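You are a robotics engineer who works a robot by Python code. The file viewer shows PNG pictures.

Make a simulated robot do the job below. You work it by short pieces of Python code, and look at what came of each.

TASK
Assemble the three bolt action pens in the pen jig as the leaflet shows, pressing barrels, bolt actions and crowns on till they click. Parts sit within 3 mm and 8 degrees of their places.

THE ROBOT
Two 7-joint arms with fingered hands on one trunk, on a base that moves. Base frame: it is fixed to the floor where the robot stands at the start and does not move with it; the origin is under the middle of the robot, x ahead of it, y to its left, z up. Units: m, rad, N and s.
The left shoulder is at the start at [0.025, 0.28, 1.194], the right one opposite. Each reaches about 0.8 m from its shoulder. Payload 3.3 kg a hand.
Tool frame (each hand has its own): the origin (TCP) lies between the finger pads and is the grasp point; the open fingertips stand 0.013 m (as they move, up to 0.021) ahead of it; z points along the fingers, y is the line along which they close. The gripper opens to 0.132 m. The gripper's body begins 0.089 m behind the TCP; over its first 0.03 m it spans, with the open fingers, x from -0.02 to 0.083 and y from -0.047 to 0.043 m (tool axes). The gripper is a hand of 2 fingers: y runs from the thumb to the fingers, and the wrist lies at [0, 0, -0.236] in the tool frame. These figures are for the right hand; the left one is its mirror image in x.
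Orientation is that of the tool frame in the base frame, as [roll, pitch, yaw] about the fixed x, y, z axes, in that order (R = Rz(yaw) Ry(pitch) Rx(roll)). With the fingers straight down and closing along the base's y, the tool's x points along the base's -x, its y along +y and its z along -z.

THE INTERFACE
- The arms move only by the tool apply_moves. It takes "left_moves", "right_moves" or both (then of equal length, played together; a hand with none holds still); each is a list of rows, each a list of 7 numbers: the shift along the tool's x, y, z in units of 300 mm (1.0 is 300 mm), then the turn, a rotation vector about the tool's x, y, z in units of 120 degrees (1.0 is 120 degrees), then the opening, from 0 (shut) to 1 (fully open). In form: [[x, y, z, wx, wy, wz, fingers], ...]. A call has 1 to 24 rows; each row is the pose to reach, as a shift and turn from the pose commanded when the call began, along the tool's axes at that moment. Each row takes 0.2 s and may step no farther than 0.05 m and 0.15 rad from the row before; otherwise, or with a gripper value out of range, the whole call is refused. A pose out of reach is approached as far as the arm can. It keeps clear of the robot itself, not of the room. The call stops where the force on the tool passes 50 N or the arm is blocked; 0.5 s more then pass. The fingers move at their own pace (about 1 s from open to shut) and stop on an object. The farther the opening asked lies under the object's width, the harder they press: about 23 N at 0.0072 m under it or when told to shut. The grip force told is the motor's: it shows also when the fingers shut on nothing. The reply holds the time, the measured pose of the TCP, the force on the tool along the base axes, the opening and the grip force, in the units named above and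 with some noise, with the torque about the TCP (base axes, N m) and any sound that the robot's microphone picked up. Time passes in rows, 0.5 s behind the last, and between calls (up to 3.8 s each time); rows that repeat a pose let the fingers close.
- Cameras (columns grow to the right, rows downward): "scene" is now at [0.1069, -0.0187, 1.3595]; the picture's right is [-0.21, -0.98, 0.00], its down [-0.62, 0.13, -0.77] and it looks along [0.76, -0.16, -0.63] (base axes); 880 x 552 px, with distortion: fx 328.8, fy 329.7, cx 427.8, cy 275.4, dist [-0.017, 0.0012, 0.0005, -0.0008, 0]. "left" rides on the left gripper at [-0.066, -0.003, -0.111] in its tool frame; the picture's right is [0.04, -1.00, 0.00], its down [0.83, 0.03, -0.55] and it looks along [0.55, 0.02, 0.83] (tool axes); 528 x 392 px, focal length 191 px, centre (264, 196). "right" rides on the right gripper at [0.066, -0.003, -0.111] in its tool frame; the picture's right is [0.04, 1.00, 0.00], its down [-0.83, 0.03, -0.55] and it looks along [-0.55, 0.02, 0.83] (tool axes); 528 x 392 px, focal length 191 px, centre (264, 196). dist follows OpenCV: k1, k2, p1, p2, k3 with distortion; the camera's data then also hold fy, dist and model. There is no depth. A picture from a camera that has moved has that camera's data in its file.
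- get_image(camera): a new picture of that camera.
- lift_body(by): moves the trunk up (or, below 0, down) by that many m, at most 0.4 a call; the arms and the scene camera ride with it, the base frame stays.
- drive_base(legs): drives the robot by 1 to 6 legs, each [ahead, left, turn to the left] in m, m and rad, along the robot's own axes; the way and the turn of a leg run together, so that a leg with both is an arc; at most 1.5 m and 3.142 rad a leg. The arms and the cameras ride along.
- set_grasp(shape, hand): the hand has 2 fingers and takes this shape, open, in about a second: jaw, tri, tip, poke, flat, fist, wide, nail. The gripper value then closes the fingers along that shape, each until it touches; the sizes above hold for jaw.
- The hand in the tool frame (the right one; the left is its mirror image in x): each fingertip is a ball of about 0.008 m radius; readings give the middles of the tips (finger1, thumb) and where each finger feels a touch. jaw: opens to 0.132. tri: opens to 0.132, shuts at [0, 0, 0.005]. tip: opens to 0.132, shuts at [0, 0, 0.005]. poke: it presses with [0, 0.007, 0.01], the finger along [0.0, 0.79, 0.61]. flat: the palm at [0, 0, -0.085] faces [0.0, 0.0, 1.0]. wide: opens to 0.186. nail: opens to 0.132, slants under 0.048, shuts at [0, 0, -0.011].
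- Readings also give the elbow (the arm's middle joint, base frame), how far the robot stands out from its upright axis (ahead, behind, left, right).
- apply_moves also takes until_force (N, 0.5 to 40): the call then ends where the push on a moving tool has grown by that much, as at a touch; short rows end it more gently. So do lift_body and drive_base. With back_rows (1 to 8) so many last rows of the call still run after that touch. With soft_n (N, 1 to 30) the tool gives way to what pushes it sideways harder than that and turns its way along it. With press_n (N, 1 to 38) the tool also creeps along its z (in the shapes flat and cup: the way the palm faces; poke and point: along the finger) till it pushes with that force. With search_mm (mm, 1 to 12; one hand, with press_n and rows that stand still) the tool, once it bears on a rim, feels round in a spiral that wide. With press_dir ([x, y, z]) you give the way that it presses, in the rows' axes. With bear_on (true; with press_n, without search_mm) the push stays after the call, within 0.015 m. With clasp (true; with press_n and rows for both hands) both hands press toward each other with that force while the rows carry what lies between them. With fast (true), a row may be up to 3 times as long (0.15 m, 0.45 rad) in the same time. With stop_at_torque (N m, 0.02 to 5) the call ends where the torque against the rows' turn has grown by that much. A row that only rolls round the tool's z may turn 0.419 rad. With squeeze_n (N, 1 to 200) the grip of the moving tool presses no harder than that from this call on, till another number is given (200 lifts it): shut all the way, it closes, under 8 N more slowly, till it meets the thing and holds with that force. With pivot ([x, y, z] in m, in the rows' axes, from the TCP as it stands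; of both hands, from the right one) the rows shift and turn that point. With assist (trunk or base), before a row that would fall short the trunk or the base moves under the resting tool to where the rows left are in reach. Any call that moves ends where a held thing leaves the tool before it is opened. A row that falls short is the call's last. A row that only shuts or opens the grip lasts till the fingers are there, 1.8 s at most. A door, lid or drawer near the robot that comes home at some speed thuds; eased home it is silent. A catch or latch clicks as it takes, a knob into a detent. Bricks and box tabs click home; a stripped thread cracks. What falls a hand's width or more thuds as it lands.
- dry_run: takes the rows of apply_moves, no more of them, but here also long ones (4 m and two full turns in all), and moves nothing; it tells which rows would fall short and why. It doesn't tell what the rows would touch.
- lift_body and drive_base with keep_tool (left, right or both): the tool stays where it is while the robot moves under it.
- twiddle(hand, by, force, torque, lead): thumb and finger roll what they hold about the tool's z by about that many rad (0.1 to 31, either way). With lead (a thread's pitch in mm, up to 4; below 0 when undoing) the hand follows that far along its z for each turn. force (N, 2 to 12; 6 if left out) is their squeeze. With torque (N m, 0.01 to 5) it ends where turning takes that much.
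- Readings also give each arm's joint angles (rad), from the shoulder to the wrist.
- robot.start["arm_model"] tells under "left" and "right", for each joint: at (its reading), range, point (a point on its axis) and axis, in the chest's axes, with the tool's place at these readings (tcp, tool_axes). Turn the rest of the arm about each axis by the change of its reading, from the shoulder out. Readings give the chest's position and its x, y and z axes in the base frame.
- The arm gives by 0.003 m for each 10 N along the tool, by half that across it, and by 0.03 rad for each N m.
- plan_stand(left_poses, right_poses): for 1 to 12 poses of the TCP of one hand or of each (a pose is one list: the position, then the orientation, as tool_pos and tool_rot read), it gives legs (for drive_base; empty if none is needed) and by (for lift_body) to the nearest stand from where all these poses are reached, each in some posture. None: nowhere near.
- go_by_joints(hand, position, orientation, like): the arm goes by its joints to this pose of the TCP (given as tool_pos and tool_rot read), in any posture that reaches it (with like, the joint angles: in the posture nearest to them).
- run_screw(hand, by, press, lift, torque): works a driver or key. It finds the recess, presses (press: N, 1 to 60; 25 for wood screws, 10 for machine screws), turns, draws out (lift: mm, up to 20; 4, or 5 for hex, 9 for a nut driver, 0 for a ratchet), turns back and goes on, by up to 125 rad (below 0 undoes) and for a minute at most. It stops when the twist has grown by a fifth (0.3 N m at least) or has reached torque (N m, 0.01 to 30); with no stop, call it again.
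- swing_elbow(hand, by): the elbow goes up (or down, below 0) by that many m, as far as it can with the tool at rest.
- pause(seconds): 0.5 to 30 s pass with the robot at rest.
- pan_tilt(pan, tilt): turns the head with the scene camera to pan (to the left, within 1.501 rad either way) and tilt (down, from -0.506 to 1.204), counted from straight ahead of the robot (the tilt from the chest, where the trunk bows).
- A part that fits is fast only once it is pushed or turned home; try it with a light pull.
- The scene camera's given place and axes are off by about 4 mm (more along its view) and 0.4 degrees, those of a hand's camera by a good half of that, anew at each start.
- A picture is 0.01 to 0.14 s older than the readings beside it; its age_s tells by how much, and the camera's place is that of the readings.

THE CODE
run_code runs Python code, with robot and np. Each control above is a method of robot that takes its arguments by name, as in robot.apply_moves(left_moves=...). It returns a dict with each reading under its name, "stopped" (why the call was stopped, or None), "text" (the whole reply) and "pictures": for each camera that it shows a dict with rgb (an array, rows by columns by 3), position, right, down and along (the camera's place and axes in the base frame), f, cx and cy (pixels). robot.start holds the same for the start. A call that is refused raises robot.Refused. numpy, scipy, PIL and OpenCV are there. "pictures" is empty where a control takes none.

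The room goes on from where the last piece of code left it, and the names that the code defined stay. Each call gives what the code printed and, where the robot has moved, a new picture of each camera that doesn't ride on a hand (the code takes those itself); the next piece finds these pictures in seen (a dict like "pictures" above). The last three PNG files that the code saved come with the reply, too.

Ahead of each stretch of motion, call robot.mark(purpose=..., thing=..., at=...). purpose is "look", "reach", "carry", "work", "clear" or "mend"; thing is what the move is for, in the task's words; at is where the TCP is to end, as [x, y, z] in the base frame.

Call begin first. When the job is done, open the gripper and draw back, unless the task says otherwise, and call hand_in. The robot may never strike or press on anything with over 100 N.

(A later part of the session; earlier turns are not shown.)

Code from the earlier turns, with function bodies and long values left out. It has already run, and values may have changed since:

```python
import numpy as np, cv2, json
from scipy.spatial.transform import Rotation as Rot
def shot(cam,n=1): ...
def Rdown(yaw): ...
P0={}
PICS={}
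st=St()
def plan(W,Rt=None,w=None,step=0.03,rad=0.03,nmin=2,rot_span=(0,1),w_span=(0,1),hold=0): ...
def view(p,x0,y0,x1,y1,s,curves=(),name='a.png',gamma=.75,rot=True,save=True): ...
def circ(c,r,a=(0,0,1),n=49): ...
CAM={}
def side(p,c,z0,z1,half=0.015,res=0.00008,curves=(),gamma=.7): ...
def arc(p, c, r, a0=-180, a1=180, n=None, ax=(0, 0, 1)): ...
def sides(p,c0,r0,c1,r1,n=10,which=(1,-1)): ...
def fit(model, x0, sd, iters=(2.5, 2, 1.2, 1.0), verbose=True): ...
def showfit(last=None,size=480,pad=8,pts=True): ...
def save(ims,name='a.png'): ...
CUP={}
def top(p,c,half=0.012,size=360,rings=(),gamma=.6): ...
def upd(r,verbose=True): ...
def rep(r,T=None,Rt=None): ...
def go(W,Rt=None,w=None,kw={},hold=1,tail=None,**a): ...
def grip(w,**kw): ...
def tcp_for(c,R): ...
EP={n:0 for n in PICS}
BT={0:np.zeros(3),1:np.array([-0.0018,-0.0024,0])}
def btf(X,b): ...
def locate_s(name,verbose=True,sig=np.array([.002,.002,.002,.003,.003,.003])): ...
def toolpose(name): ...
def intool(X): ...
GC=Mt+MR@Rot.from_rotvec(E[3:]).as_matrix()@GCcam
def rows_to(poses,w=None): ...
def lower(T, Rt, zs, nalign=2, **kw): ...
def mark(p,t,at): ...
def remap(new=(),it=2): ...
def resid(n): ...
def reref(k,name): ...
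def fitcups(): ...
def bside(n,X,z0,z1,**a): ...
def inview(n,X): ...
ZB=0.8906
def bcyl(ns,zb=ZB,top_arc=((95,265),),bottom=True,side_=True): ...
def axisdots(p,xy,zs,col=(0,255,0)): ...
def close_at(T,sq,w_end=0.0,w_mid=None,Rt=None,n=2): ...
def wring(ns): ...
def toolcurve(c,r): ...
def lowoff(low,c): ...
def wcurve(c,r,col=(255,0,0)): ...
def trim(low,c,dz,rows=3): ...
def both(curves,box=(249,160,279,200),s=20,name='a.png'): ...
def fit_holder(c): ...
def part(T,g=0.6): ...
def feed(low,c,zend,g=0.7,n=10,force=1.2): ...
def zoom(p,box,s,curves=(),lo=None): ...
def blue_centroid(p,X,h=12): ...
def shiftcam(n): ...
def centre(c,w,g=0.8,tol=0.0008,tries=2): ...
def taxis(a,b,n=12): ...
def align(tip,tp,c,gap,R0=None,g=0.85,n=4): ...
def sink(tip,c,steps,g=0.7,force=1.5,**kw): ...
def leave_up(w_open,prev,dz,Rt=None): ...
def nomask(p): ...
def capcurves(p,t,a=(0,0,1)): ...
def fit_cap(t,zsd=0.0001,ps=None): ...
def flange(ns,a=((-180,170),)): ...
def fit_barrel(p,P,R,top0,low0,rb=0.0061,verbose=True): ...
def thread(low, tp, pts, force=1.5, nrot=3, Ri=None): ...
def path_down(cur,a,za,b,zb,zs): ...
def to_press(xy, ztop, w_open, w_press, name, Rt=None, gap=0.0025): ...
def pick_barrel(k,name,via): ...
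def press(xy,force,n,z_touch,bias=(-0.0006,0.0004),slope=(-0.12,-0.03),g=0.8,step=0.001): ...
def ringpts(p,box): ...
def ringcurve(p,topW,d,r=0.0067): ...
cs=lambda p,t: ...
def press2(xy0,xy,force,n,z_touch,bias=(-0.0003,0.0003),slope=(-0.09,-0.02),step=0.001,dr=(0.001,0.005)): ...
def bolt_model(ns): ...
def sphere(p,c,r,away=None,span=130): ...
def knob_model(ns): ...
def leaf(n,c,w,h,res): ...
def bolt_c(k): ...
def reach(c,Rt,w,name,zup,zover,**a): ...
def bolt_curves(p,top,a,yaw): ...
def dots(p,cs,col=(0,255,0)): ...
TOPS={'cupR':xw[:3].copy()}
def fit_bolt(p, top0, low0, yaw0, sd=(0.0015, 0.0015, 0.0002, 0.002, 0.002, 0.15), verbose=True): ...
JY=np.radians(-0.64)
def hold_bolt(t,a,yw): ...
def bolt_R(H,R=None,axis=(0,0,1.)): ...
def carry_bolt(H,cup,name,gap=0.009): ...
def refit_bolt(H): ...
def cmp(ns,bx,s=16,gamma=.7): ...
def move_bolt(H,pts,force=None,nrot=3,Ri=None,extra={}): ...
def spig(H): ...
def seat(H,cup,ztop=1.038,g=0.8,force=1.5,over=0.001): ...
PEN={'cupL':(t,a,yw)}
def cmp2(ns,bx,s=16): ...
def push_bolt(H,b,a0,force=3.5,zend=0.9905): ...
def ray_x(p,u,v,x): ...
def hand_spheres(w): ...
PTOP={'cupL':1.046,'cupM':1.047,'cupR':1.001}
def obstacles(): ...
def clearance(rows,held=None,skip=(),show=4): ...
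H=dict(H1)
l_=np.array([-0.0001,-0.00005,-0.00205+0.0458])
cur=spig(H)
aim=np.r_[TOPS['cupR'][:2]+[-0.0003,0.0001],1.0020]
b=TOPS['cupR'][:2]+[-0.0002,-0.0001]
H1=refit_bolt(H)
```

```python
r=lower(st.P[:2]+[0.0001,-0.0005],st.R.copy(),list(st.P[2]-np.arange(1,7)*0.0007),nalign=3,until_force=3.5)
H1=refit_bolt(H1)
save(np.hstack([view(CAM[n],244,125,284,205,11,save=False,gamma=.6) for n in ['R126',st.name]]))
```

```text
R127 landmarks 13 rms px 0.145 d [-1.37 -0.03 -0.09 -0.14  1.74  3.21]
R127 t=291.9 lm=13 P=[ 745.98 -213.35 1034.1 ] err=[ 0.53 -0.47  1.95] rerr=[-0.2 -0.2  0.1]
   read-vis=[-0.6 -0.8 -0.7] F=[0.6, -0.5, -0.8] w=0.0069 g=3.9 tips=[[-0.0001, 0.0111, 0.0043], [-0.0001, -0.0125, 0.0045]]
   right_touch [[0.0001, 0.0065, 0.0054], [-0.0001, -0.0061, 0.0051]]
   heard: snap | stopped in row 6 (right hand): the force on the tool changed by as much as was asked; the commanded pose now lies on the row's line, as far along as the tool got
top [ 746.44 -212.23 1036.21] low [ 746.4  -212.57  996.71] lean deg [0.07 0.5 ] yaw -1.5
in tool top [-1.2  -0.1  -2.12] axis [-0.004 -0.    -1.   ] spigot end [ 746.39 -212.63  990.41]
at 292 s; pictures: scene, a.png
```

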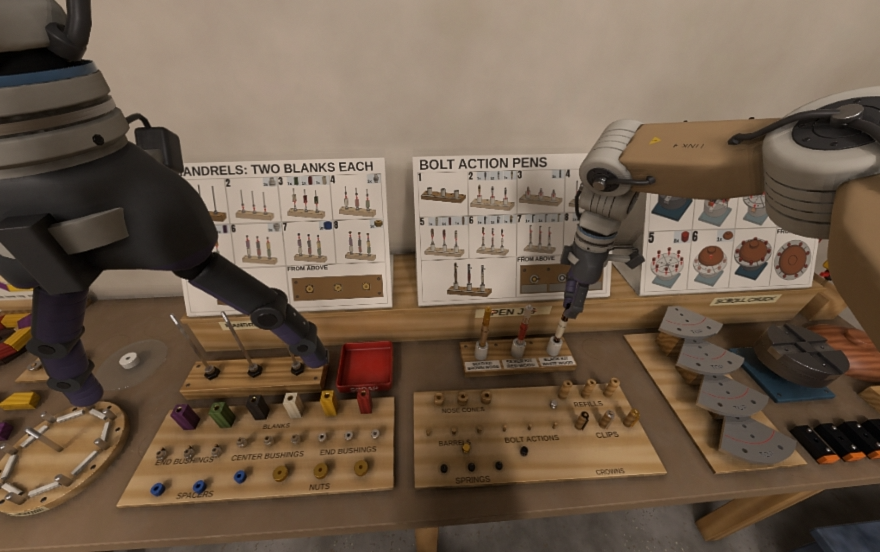

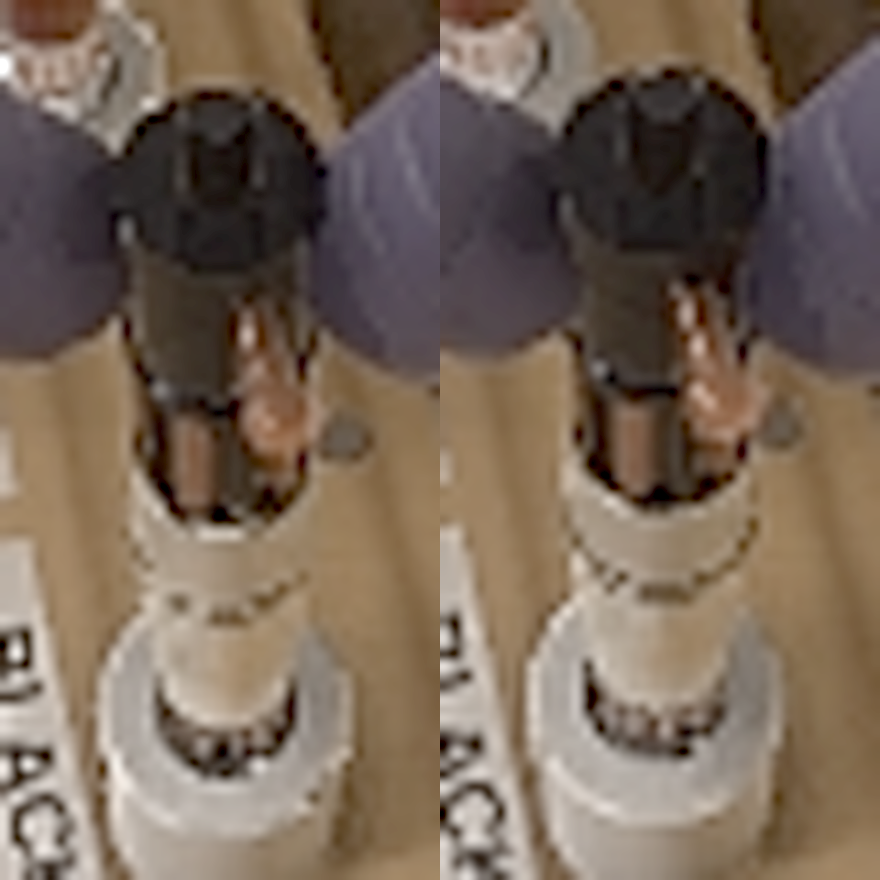

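```python
def pen_model(ps,base):
    def m(x):
        t=x[:3]; a=t-np.r_[base[:2],0.925]; a/=np.linalg.norm(a); out=[]
        for p in ps:
            cs=bolt_curves(p,t,a,x[3]); out+=[(p,cs[0]),(p,sphere(p,t-a*0.0059+np.array([np.sin(x[3]),-np.cos(x[3]),0])*0.01345,0.0022))]
            out+=[(p,s) for s in sides(p,t-a*0.018,0.0063,t-a*0.002,0.0063,5)]+[(p,s) for s in sides(p,t-a*0.038,0.0064,t-a*0.022,0.0064,5)]
        return out
    return m
ps_=[nomask(CAM[n]) for n in ('R124','R125','R126','R127')]
xs=fit(pen_model(ps_,CUP['cupM']),[0.7455,-0.133,1.039,-0.25],[.002,.002,.0005,.2],iters=(2,1.5,1,1)); print(np.degrees(xs[3])); im1=showfit(size=330,pad=4)
xg=fit(pen_model(ps_,CUP['cupL']),[0.748,-0.054,1.0388,0.0],[.002,.002,.0005,.2],iters=(2,1.5,1,1)); print(np.degrees(xg[3])); im2=showfit(size=330,pad=4)
save([im1,im2])
```

```text
fit [ 746.19 -133.62 1039.96 -403.71] sd [0.07 0.4  0.33 5.2 ] n 238 med|r| 0.22
-23.13080649865428
fit [ 748.13  -54.43 1038.77   -9.5 ] sd [0.08 0.55 0.28 7.16] n 231 med|r| 0.21
-0.5444352630923278
at 292 s; pictures: a.png
```

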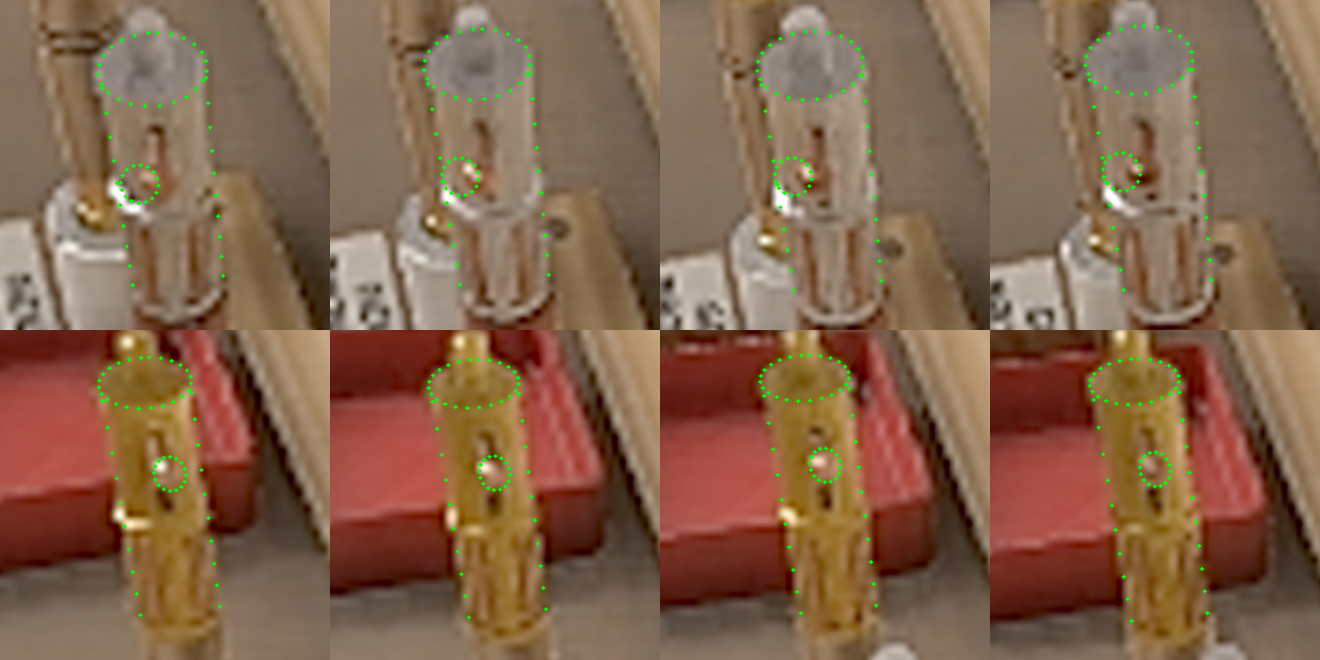

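```python
PTOP['cupR']=1.046
Rt=Rdown(np.radians(58)); c=np.array([xs[0],xs[1],1.0335]); T=tcp_for(c,Rt)
w_save=st.w; st.w=0.026
W=[np.r_[st.P[:2],1.072],np.r_[T[:2],1.072],T]
rows,_=plan(W,Rt,0.026,hold=2,rad=0.018,step=0.02,rot_span=(0.3,0.75)); print(len(rows)); clearance(rows); st.w=w_save
```

```text
11
clearance mm [('cupM', np.float64(4.3), 8), ('cupR', np.float64(5.0), 0), ('cupMhandle', np.float64(6.6), 8), ('cupMtop', np.float64(8.3), 7)]
at 292 s; pictures: none, as the robot has not moved
```

```python
r=leave_up(0.026,'black bolt action',0.027); aK=st.name
t,a,yw=fit_bolt(st.p,np.r_[CUP['cupR'][:2],1.0386],np.r_[CUP['cupR'][:2],1.0],JY,sd=(.003,.003,.0002,.002,.002,.1)); im1=showfit(pad=10); PEN['cupR']=(t,a,yw)
W=[np.r_[st.P[:2],1.074],np.r_[T[:2],1.074],T]
rows,_=plan(W,Rt,0.026,hold=2,rad=0.016,step=0.018,rot_span=(0.1,0.7))
if clearance(rows)>0.003:
    mark('mend','silver bolt action',T)
    r=go(W,Rt,0.026,hold=2,rad=0.016,step=0.018,rot_span=(0.1,0.7))
    t,a,yw=fit_bolt(st.p,xs[:3],np.r_[CUP['cupM'][:2],1.0],np.radians(-14),sd=(.002,.002,.0003,.002,.002,.15)); im2=showfit(pad=10)
    c=np.r_[t[:2],1.0335]; print('offset',((intool(c)-GC)*1000).round(2)); save(np.hstack([im1,im2]))
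    both([],box=(244,135,284,205),s=12,name='b.png')
```

```text
R128 t=293.9 lm=11 P=[ 746.53 -212.72 1061.33] err=[0.55 0.63 0.23]
   read-vis=[ 0.3 -0.3  0.1] F=[0.1, -0.8, -0.2] w=0.0246 g=0.0 tips=[[-0.0003, 0.021, 0.0043], [-0.0002, -0.0228, 0.0046]]
top [ 746.09 -213.15 1038.52] low [ 746.06 -213.26  999.02] lean deg [0.05 0.15] yaw -1.9
clearance mm [('cupM', np.float64(4.3), 8), ('cupMhandle', np.float64(6.6), 8), ('cupMtop', np.float64(8.3), 7), ('cupR', np.float64(12.2), 0)]
R129 t=296.2 lm=20 P=[ 743.98 -133.57 1039.06] err=[-1.94 -0.22  0.56] rerr=[-6.1  1.9  3.8]
   read-vis=[ 0.4 -0.9 -0.5] F=[0.4, -0.5, 0.3] w=0.0246 g=0.0 tips=[[-0.0003, 0.021, 0.0043], [-0.0002, -0.0228, 0.0046]]
   right_mean force [-0.08, 0.15, 0.11]
top [ 745.88 -133.36 1040.41] low [ 745.85 -133.87 1000.91] lean deg [0.04 0.73] yaw -11.6
offset [-1.29 -1.12  0.55]
at 296 s; pictures: scene, a.png, b.png
```

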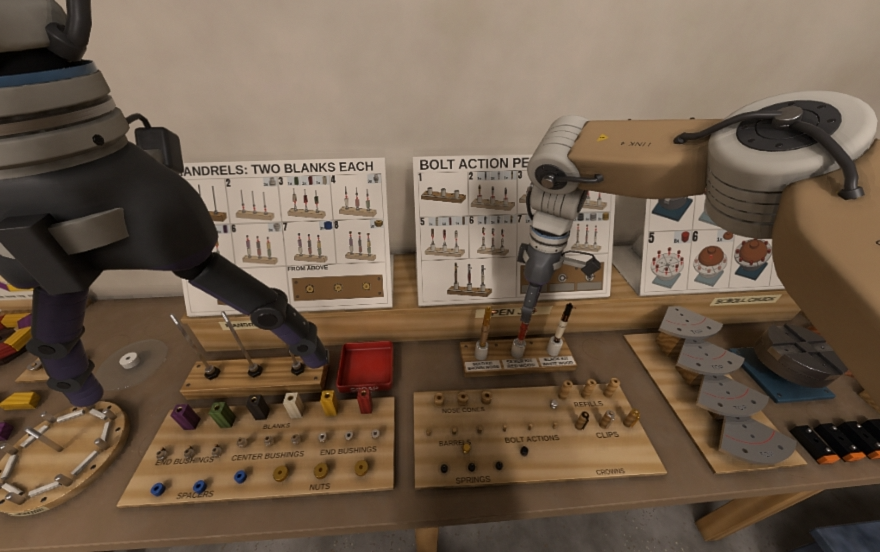

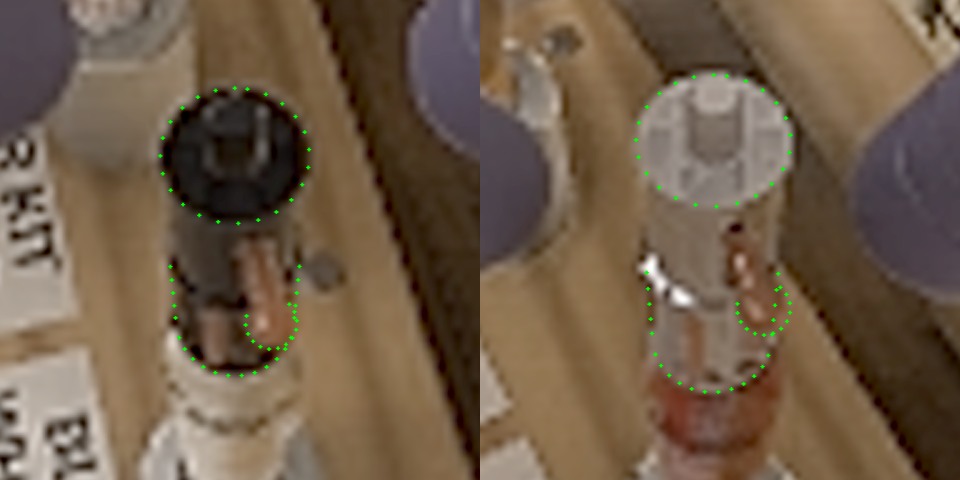

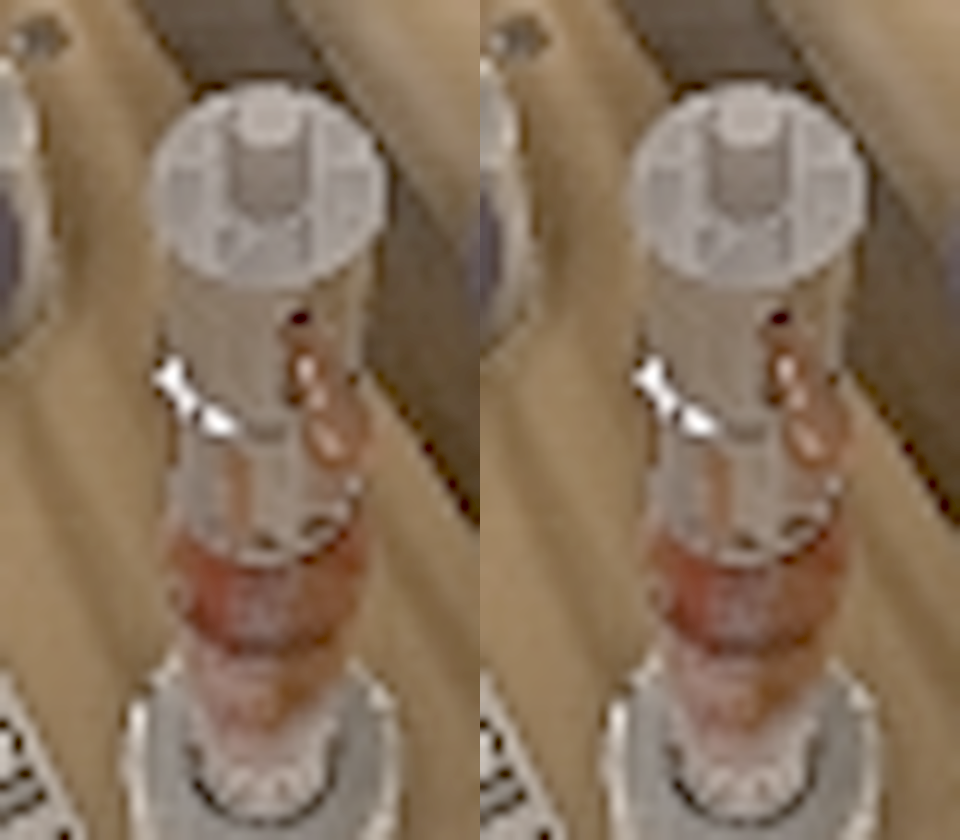

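```python
c=np.r_[t[:2]+[0.0002,0],1.0338]
centre(c,0.023,g=0.85)
r=grip(0.0,squeeze_n=4)
t,a,yw=fit_bolt(st.p,t,np.r_[CUP['cupM'][:2],1.0],yw,sd=(.002,.002,.0003,.002,.002,.15)); save(showfit(pad=10))
H=hold_bolt(t,a,yw); print('in tool top',(H['t']*1000).round(2),'axis',H['a'].round(3))
```

```text
R130 t=297.0 lm=21 P=[ 746.07 -132.77 1038.62] err=[ 0.53  0.37 -0.18]
   read-vis=[-0.4 -1.9 -1. ] F=[0.5, -0.9, 0.4] w=0.0216 g=0.0 tips=[[0.0, 0.02, 0.0051], [-0.0003, -0.0196, 0.005]]
offset (tool) [ 0.38  0.06 -0.18]
R131 t=298.1 lm=21 P=[ 746.06 -132.83 1038.51]
   read-vis=[-0.3 -2.  -1. ] F=[-1.0, -0.2, -0.4] w=0.0095 g=4.2 tips=[[0.0001, 0.0133, 0.0047], [-0.0002, -0.0124, 0.0042]]
   right_mean force [0.3, -0.2, 0.01]
   right_touch [[0.0003, 0.0073, 0.0055], [0.0001, -0.0063, 0.005]]
top [ 745.02 -133.95 1042.45] low [ 745.92 -134.04 1002.95] lean deg [-1.3   0.12] yaw -9.8
in tool top [ 1.53  0.29 -3.93] axis [ 0.017  0.019 -1.   ]
at 298 s; pictures: scene, a.png
```

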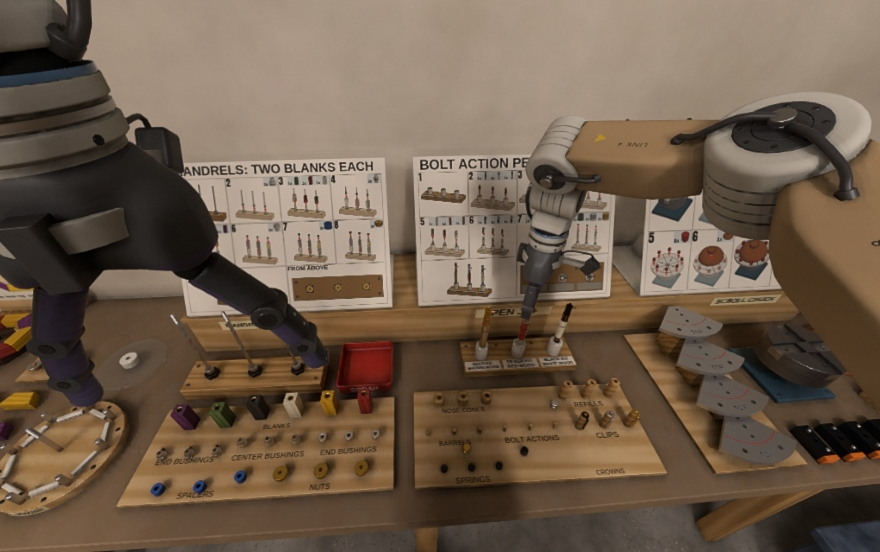

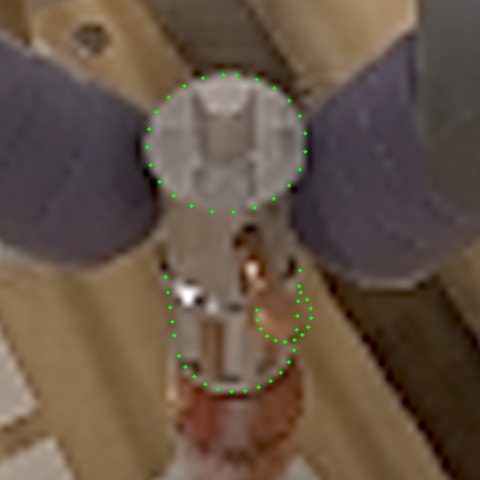

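```python
def fit_top(p,cup,z,yw,t0=None,verbose=True):
    base=CUP[cup]
    def m(x):
        t=np.r_[x[:2],z]; a=t-np.r_[base[:2],0.925]; a/=np.linalg.norm(a); cs=bolt_curves(p,t,a,x[2])
        return [(p,arc(p,t,x[3],-180,170,24,ax=a)),(p,cs[3])]
    t0=base[:2] if t0 is None else t0[:2]
    x=fit(m,[t0[0],t0[1],yw,0.0065],[.002,.002,.15,.0003],iters=(2,1.5,1,1),verbose=False)
    t=np.r_[x[:2],z]; a=t-np.r_[base[:2],0.925]; a/=np.linalg.norm(a)
    if verbose: print(cup,'top',(t*1000).round(2),'off',((t[:2]-base[:2])*1000).round(2),'r',round(x[3]*1000,2),'yaw',np.degrees(x[2]).round(1))
    return t,a,x[2]
t,a,yw=fit_top(st.p,'cupM',1.040,np.radians(-10),[0.7458,-0.1327]); H=hold_bolt(t,a,yw)
poses=[]
for u in (0.33,0.67,1,1):
    R=Rot.from_rotvec([0,0,(JY-yw)*u]).as_matrix()@st.R; X=t+np.r_[(CUP['cupM'][:2]-t[:2])*0.7*u,0]; poses.append((X-R@H['t'],R))
r=robot.apply_moves(right_moves=rows_to(poses)); upd(r); rep(r,*poses[-1])
t,a,yw=fit_top(st.p,'cupM',1.040,JY,st.P+st.R@H['t']); save(showfit(pad=14))
```

```text
cupM top [ 745.75 -132.61 1040.  ] off [-0.91  0.8 ] r 6.66 yaw -9.8
R132 t=299.3 lm=16 P=[ 747.06 -132.92 1038.52] err=[0.33 0.42 0.01] rerr=[ 1.4  3.1 -7.9]
   read-vis=[-0.2 -0.3 -2.4] F=[-0.1, -0.1, 0.0] w=0.0076 g=4.2 tips=[[0.0004, 0.0135, 0.0049], [-0.0002, -0.0124, 0.0042]]
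   right_touch [[0.0001, 0.0084, 0.0058], [0.0005, -0.0052, 0.0045]]
cupM top [ 746.13 -132.75 1040.  ] off [-0.52  0.66] r 6.6 yaw 1.7
at 299 s; pictures: scene, a.png
```

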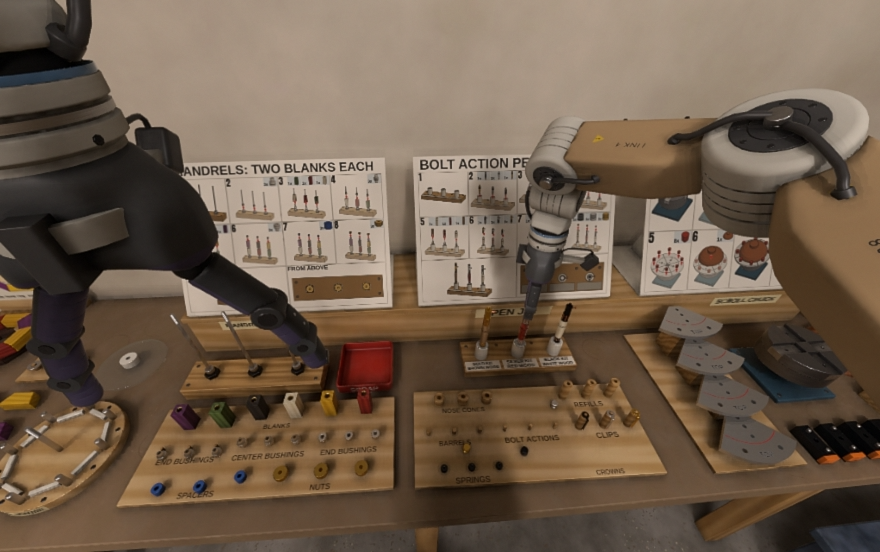

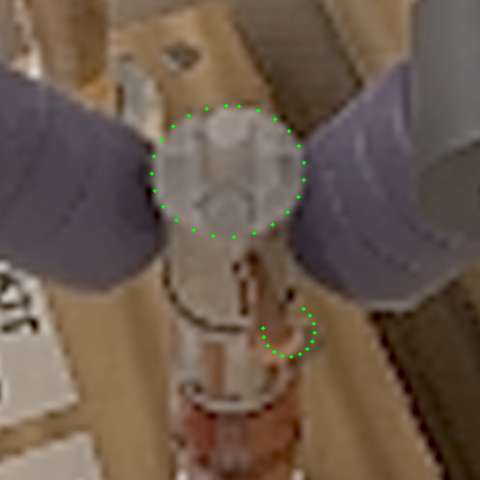

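```python
mark('mend','silver bolt action',st.P-[0,0,0.004])
r=lower(st.P[:2]+[0.0,-0.0004],st.R.copy(),list(st.P[2]-np.arange(1,11)*0.0008),nalign=3,until_force=5.5)
t,a,yw=fit_top(st.p,'cupM',1.0387,JY,t); save(np.hstack([view(CAM[n],244,125,284,205,11,save=False,gamma=.6) for n in ['R119','R132',st.name]]))
```

```text
R133 t=301.2 lm=17 P=[ 747.32 -133.49 1036.54] err=[ 0.26 -0.18  6.02] rerr=[-0.1  0.6 -0.3]
   read-vis=[ 0.1  0.3 -1.5] F=[0.5, -1.0, 2.0] w=0.0077 g=4.2 tips=[[0.0005, 0.0127, 0.0049], [-0.0002, -0.0124, 0.0042]]
   right_touch [[-0.0004, 0.0082, 0.0044], [0.0003, -0.0056, 0.0053]]
   heard: snap | stopped in row 7 (right hand): the force on the tool changed by as much as was asked; the commanded pose now lies on the row's line, as far along as the tool got
cupM top [ 746.36 -133.45 1038.7 ] off [-0.3  -0.04] r 6.62 yaw -4.1
at 301 s; pictures: scene, a.png
```

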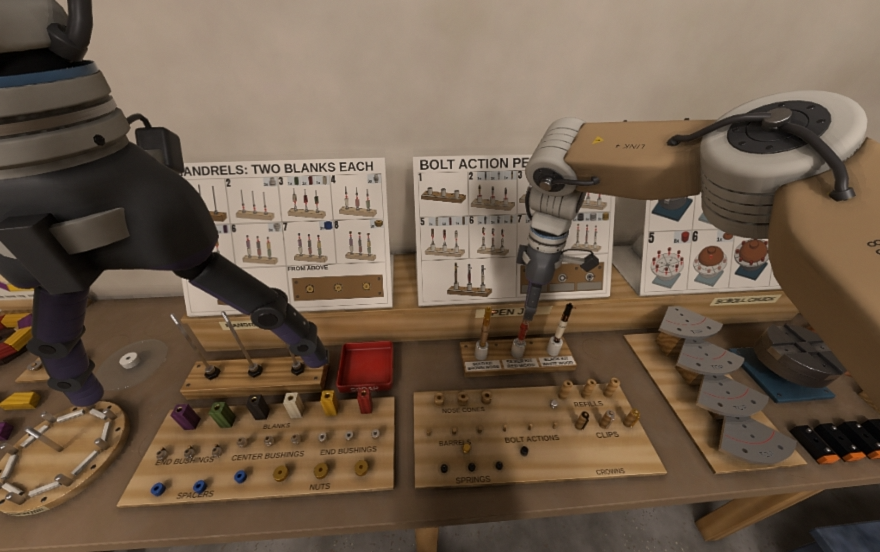

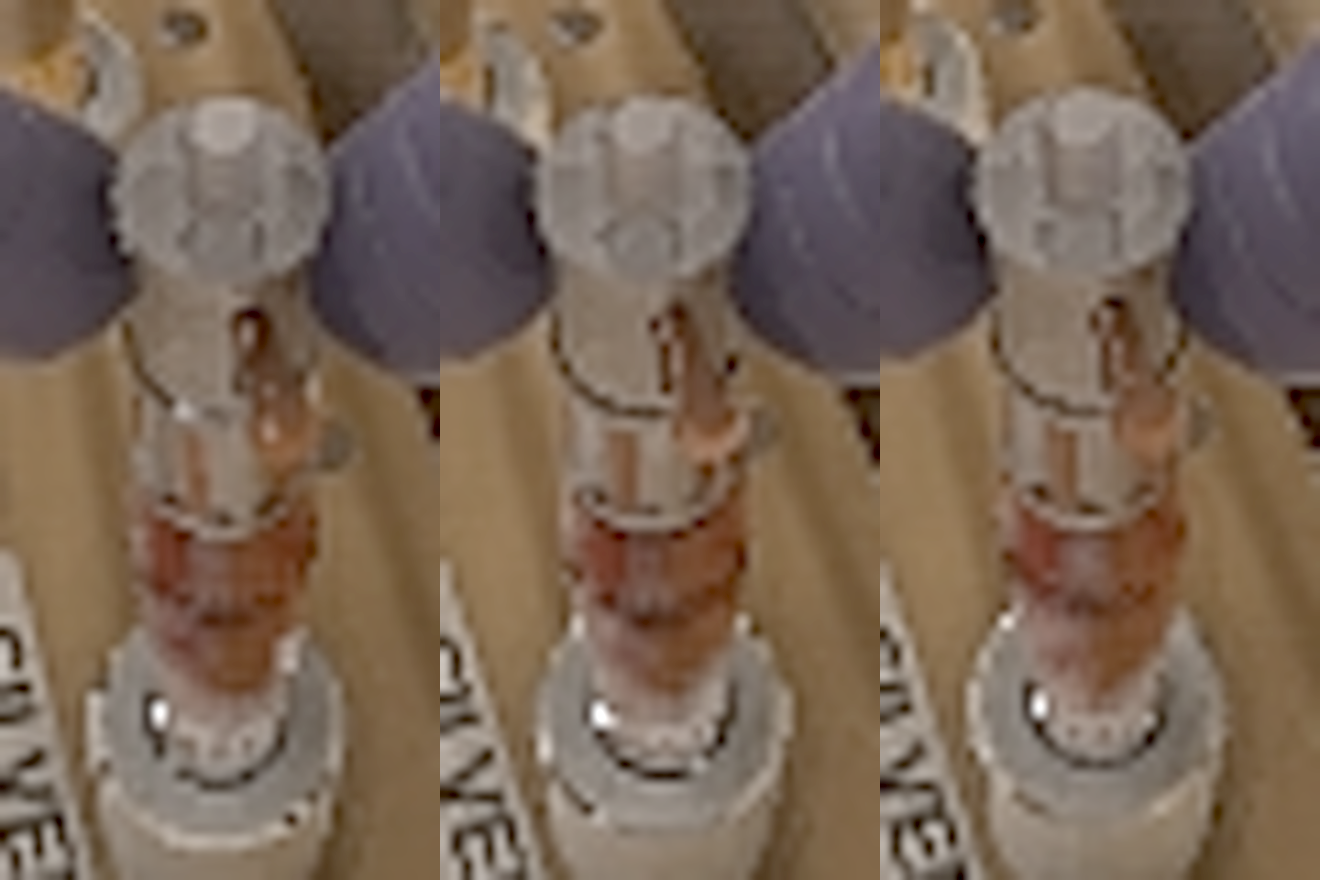

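```python
H=hold_bolt(t,a,JY); P_=st.P.copy(); mark('work','silver bolt action',P_+[0,0,0.005])
r=robot.apply_moves(right_moves=rows_to([(P_+[0,0,0.0028],st.R),(P_+[0,0,0.0055],st.R),(P_+[0,0,0.0055],st.R)])); upd(r); rep(r)
t,a,yw=fit_top(st.p,'cupM',(st.P+st.R@H['t'])[2],JY,st.P+st.R@H['t'])
save(np.hstack([view(CAM[n],244,125,284,205,11,save=False,gamma=.6) for n in ['R133',st.name]]))
PICS['S134']=shot('scene',4); ps=locate_s('S134'); save(view(ps,465,295,585,375,8,save=False,rot=False),'b.png')
```

```text
R134 t=301.9 lm=18 P=[ 748.34 -133.2  1040.8 ]
   read-vis=[-0.2 -0.8 -0.7] F=[0.2, -0.7, -0.9] w=0.0074 g=3.6 tips=[[0.0001, 0.0139, 0.0053], [-0.0002, -0.0124, 0.0042]]
   right_touch [[-0.0006, 0.0075, 0.0053], [0.0, -0.0048, 0.0052]]
cupM top [ 747.36 -133.45 1042.96] off [ 0.71 -0.04] r 6.57 yaw -4.4
S134 25 rms 0.177 [-1.5   0.86  0.8   1.14 -0.26 -1.02]
at 302 s; pictures: scene, a.png, b.png
```

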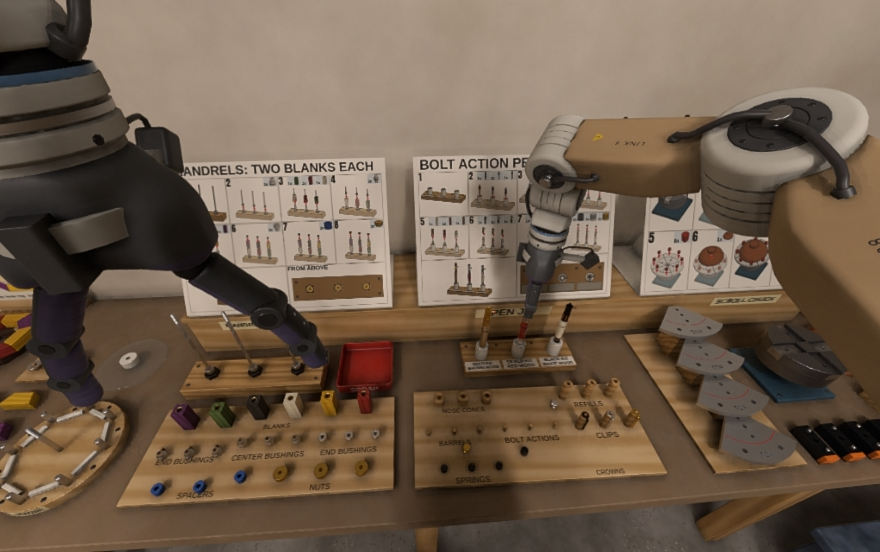

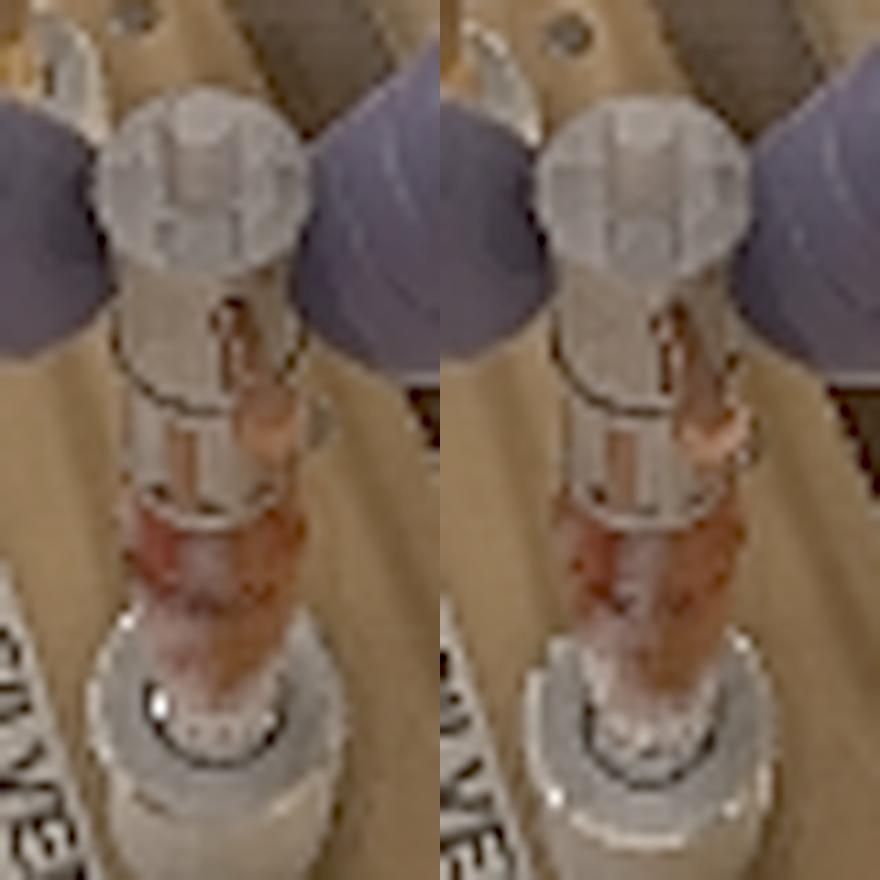

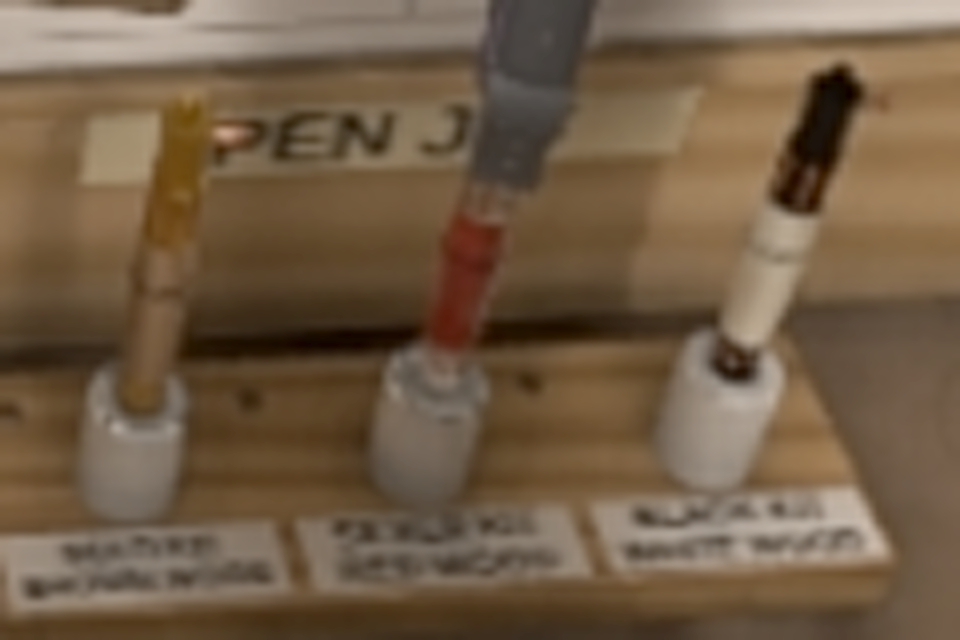

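```python
def hyaw(R): return np.degrees(np.arctan2(-R[0,1],R[1,1]))
print(hyaw(st.R),hyaw(toolpose('R115')[1]),hyaw(toolpose('R119')[1]))
H=hold_bolt(t,a,JY); poses=[]; dz=t[2]-1.0387+0.0012
for i,u in enumerate(list(np.linspace(0,1,6)[1:])+[1]):
    v=min(1,(i+1)/2); R=Rot.from_rotvec([0,0,np.radians(2.2)*v]).as_matrix()@st.R; X=t+np.r_[(CUP['cupM'][:2]-t[:2])*0.7*v,-dz*u]; poses.append((X-R@H['t'],R))
r=robot.apply_moves(right_moves=rows_to(poses),until_force=1.8); upd(r); rep(r,*poses[-1])
t,a,yw=fit_top(st.p,'cupM',1.0387,JY,st.P+st.R@H['t']); print((st.P+st.R@H['t'])*1000); save(showfit(pad=14))
```

```text
66.86437628604928 67.22433786642664 70.79379284563773
R135 t=303.5 lm=18 P=[ 747.1  -134.27 1036.84] err=[-0.73 -1.14  1.5 ] rerr=[ 0.9 -5.1  5.2]
   read-vis=[ 0.7 -1.9 -1.6] F=[-0.2, -0.3, 1.9] w=0.0074 g=3.7 tips=[[0.0001, 0.0139, 0.0053], [-0.0002, -0.0124, 0.0042]]
   right_touch [[-0.0002, 0.0082, 0.0049], [0.0001, -0.0048, 0.0048]]
cupM top [ 746.17 -134.31 1038.7 ] off [-0.49 -0.9 ] r 6.61 yaw -2.5
[ 746.129  -134.5673 1038.9921]
at 303 s; pictures: scene, a.png
```

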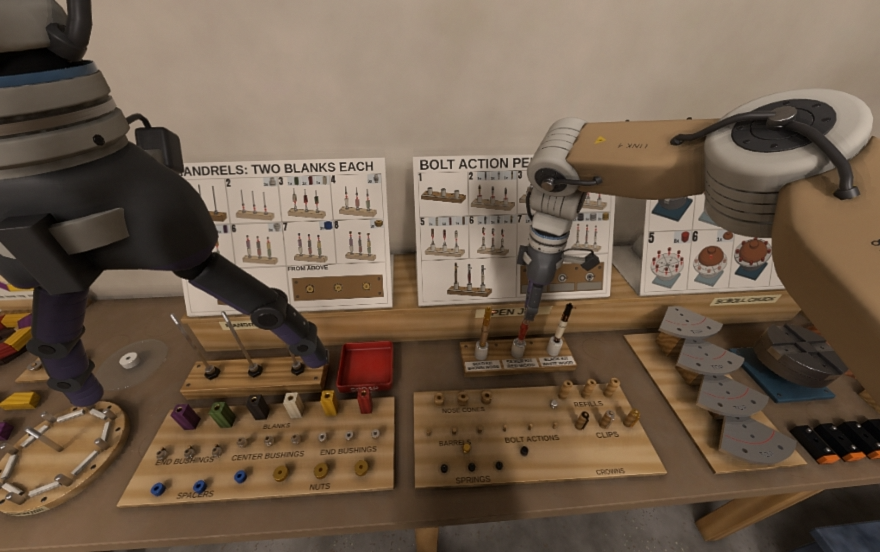

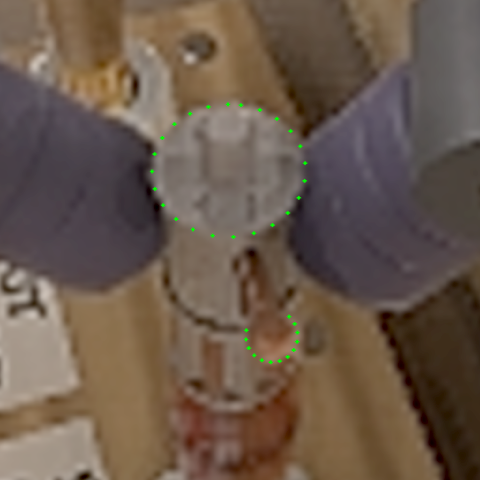

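```python
def views_of(X,maxd=0.26):
    row=[]
    for n in CAM:
        if n in EP and n.startswith('R') and inview(n,X):
            p=CAM[n]; Xw=btf(X,BT[EP[n]]); d=p['position']-Xw
            if np.linalg.norm(d)<maxd: row.append((n,round(np.linalg.norm(d)*1000),round(np.degrees(np.arctan2(d[1],d[0]))),round(np.degrees(np.arcsin(d[2]/np.linalg.norm(d))))))
    return row
CX={k:P0['clip'+k]+[0,0.0013,0.002] for k in 'KSG'}
for k in CX: print(k,views_of(CX[k],0.3))
```

```text
K [('R3', 284, 90, 45), ('R27', 217, -27, 51), ('R29', 197, -28, 46), ('R49', 156, -68, 73), ('R50', 156, -68, 73), ('R51', 158, -65, 72), ('R52', 158, -65, 72), ('R58', 174, -79, 59), ('R59', 175, -77, 58), ('R60', 175, -77, 58), ('R66', 204, -83, 47), ('R67', 202, -83, 48), ('R68', 203, -83, 48), ('R69', 203, -83, 48), ('R70', 265, -27, 59), ('R71', 260, -27, 57), ('R72', 216, -26, 49), ('R73', 235, -27, 53), ('R100', 272, -26, 60), ('R101', 229, -27, 53), ('R102', 224, -26, 52), ('R103', 241, -27, 56), ('R104', 236, -26, 55), ('R105', 251, -26, 56), ('R115', 117, -145, 77), ('R116', 117, -146, 78), ('R121', 118, 123, 73), ('R122', 119, 121, 72), ('R123', 119, 121, 72), ('R124', 278, -27, 56), ('R125', 275, -26, 54), ('R126', 269, -26, 53), ('R127', 268, -26, 53), ('R128', 290, -26, 56)]
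S [('R49', 152, 14, 83), ('R50', 153, 14, 83), ('R51', 154, 11, 82), ('R52', 154, 11, 82), ('R58', 158, -66, 74), ('R59', 158, -63, 73), ('R60', 159, -63, 73), ('R66', 177, -78, 59), ('R67', 176, -78, 60), ('R68', 177, -78, 59), ('R69', 177, -78, 59), ('R124', 272, -9, 59), ('R125', 269, -9, 57), ('R126', 263, -9, 56), ('R127', 261, -9, 55), ('R128', 284, -9, 58)]
G [('R58', 154, 18, 82), ('R59', 154, 13, 81), ('R60', 155, 13, 81), ('R66', 160, -65, 73), ('R67', 160, -64, 74), ('R68', 160, -65, 74), ('R69', 160, -65, 74)]
at 303 s; pictures: none, as the robot has not moved
```

```python
kw=dict(half=0.018,res=0.00011)
save(np.hstack([bside(n,CX['K'],0.885,0.945,**kw) for n in ['R29','R66','R58','R3']]),'a.png')
def btopv(n,X,**a): return top(CAM[n],btf(X,BT[EP[n]]),**a)
kw=dict(half=0.016,size=340,gamma=.65)
save([np.hstack([btopv(n,CX['K'],**kw) for n in ['R115','R122','R49','R58']]),np.hstack([btopv(n,CX['S'],**kw) for n in ['R49','R51','R58','R66']]),np.hstack([btopv(n,CX['G'],**kw) for n in ['R58','R59','R66','R68']])],'b.png')
```

```text
at 303 s; pictures: a.png, b.png
```

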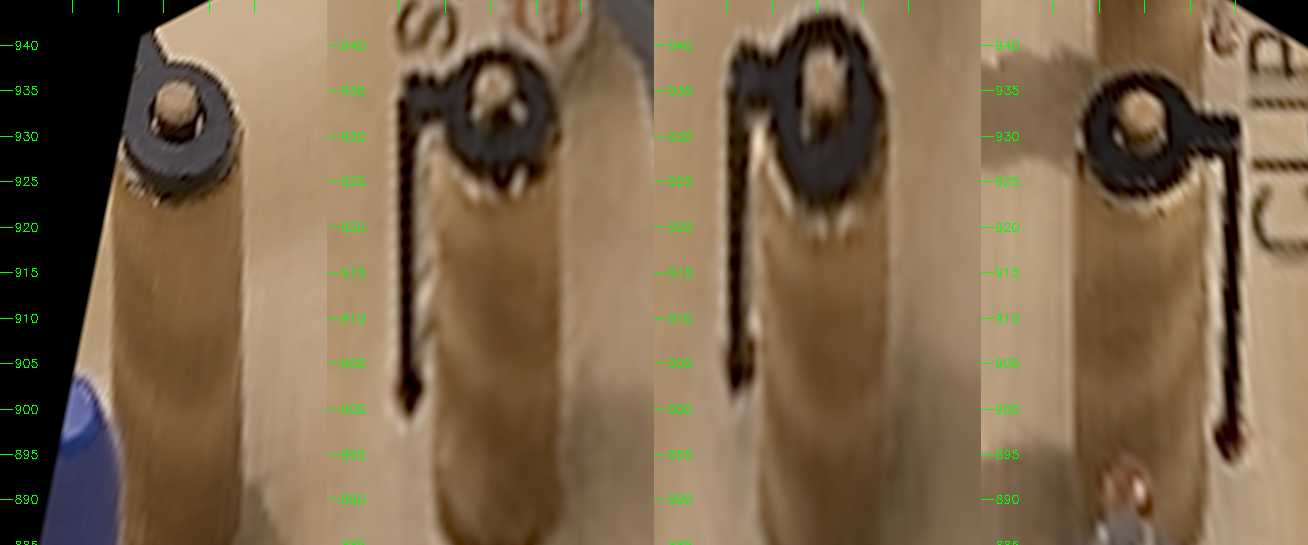

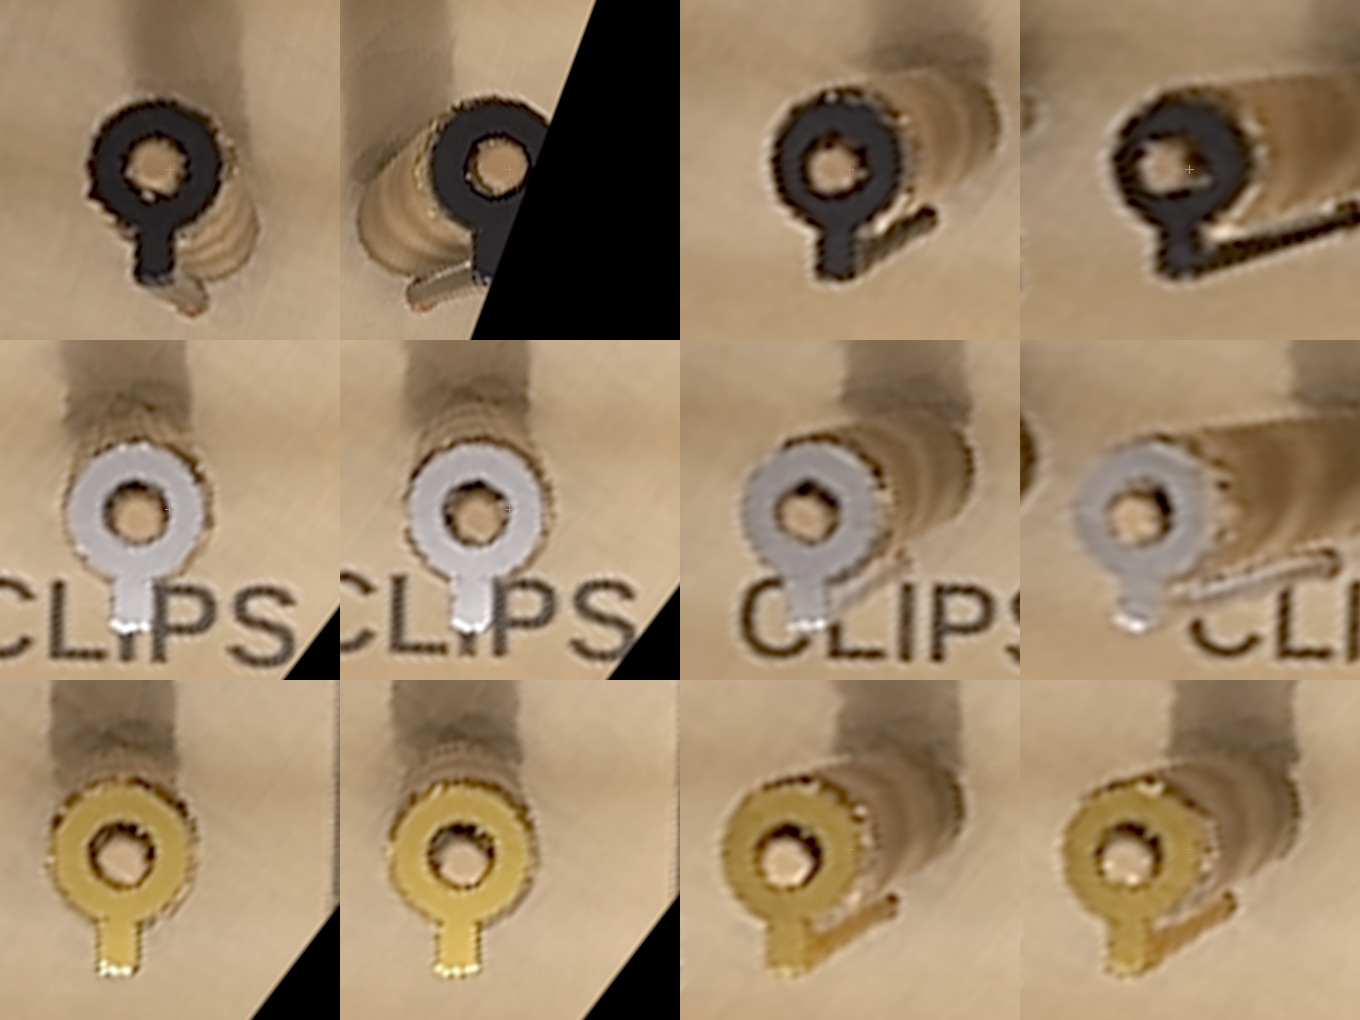

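```python
def ring_b(ns,ro=True):
    def m(x):
        out=[]
        for n in ns:
            p=CAM[n]; c=btf(x[:3],BT[EP[n]]); t=np.radians(np.linspace(-150,150,26))[:,None]
            out.append((p,c+x[3]*np.c_[np.cos(t),np.sin(t),0*t]))
        return out
    return m
def post_b(ns):
    def m(x):
        out=[]
        for n in ns:
            p=CAM[n]; c=btf(np.r_[x[:2],0.926],BT[EP[n]]); b=np.r_[c[:2],ZB]
            out+=[(p,s) for s in sides(p,b+[0,0,0.002],x[2],c,x[2],8)]+[(p,arc(p,b,x[2],-70,70,10))]
        return out
    return m
CL={}; PO={}; ims=[]
for k,g,ns in [('K',(0.5849,-0.2007),['R115','R116','R49','R58','R66','R3','R29']),('S',(0.5835,-0.2466),['R49','R51','R58','R59','R66','R68']),('G',(0.5820,-0.2925),['R58','R59','R66','R68'])]:
    x=fit(ring_b(ns),[g[0],g[1],0.932,0.0064],[.002,.002,.002 if k=='K' else 0.0005,.0005],iters=(2,1.5,1,1)); CL[k]=x; ims.append(showfit(size=200,pad=5))
    PO[k]=fit(post_b([n for n in ns if n not in('R115','R116')]),[x[0],x[1],0.007],[.001,.001,.0005],iters=(1.5,1,1))
save(ims)
```

```text
fit [ 585.22 -200.57  931.71    6.45] sd [0.03 0.03 0.06 0.02] n 173 med|r| 0.21
fit [ 585.17 -200.64    7.28] sd [0.04 0.05 0.03] n 124 med|r| 0.19
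fit [ 583.78 -246.41  931.79    6.39] sd [0.04 0.04 0.14 0.02] n 155 med|r| 0.21
fit [ 583.68 -246.53    7.19] sd [0.04 0.04 0.03] n 154 med|r| 0.19
fit [ 582.19 -291.98  930.99    6.56] sd [0.05 0.04 0.19 0.03] n 104 med|r| 0.19
fit [ 582.16 -292.42    7.28] sd [0.05 0.04 0.03] n 102 med|r| 0.18
at 303 s; pictures: a.png
```

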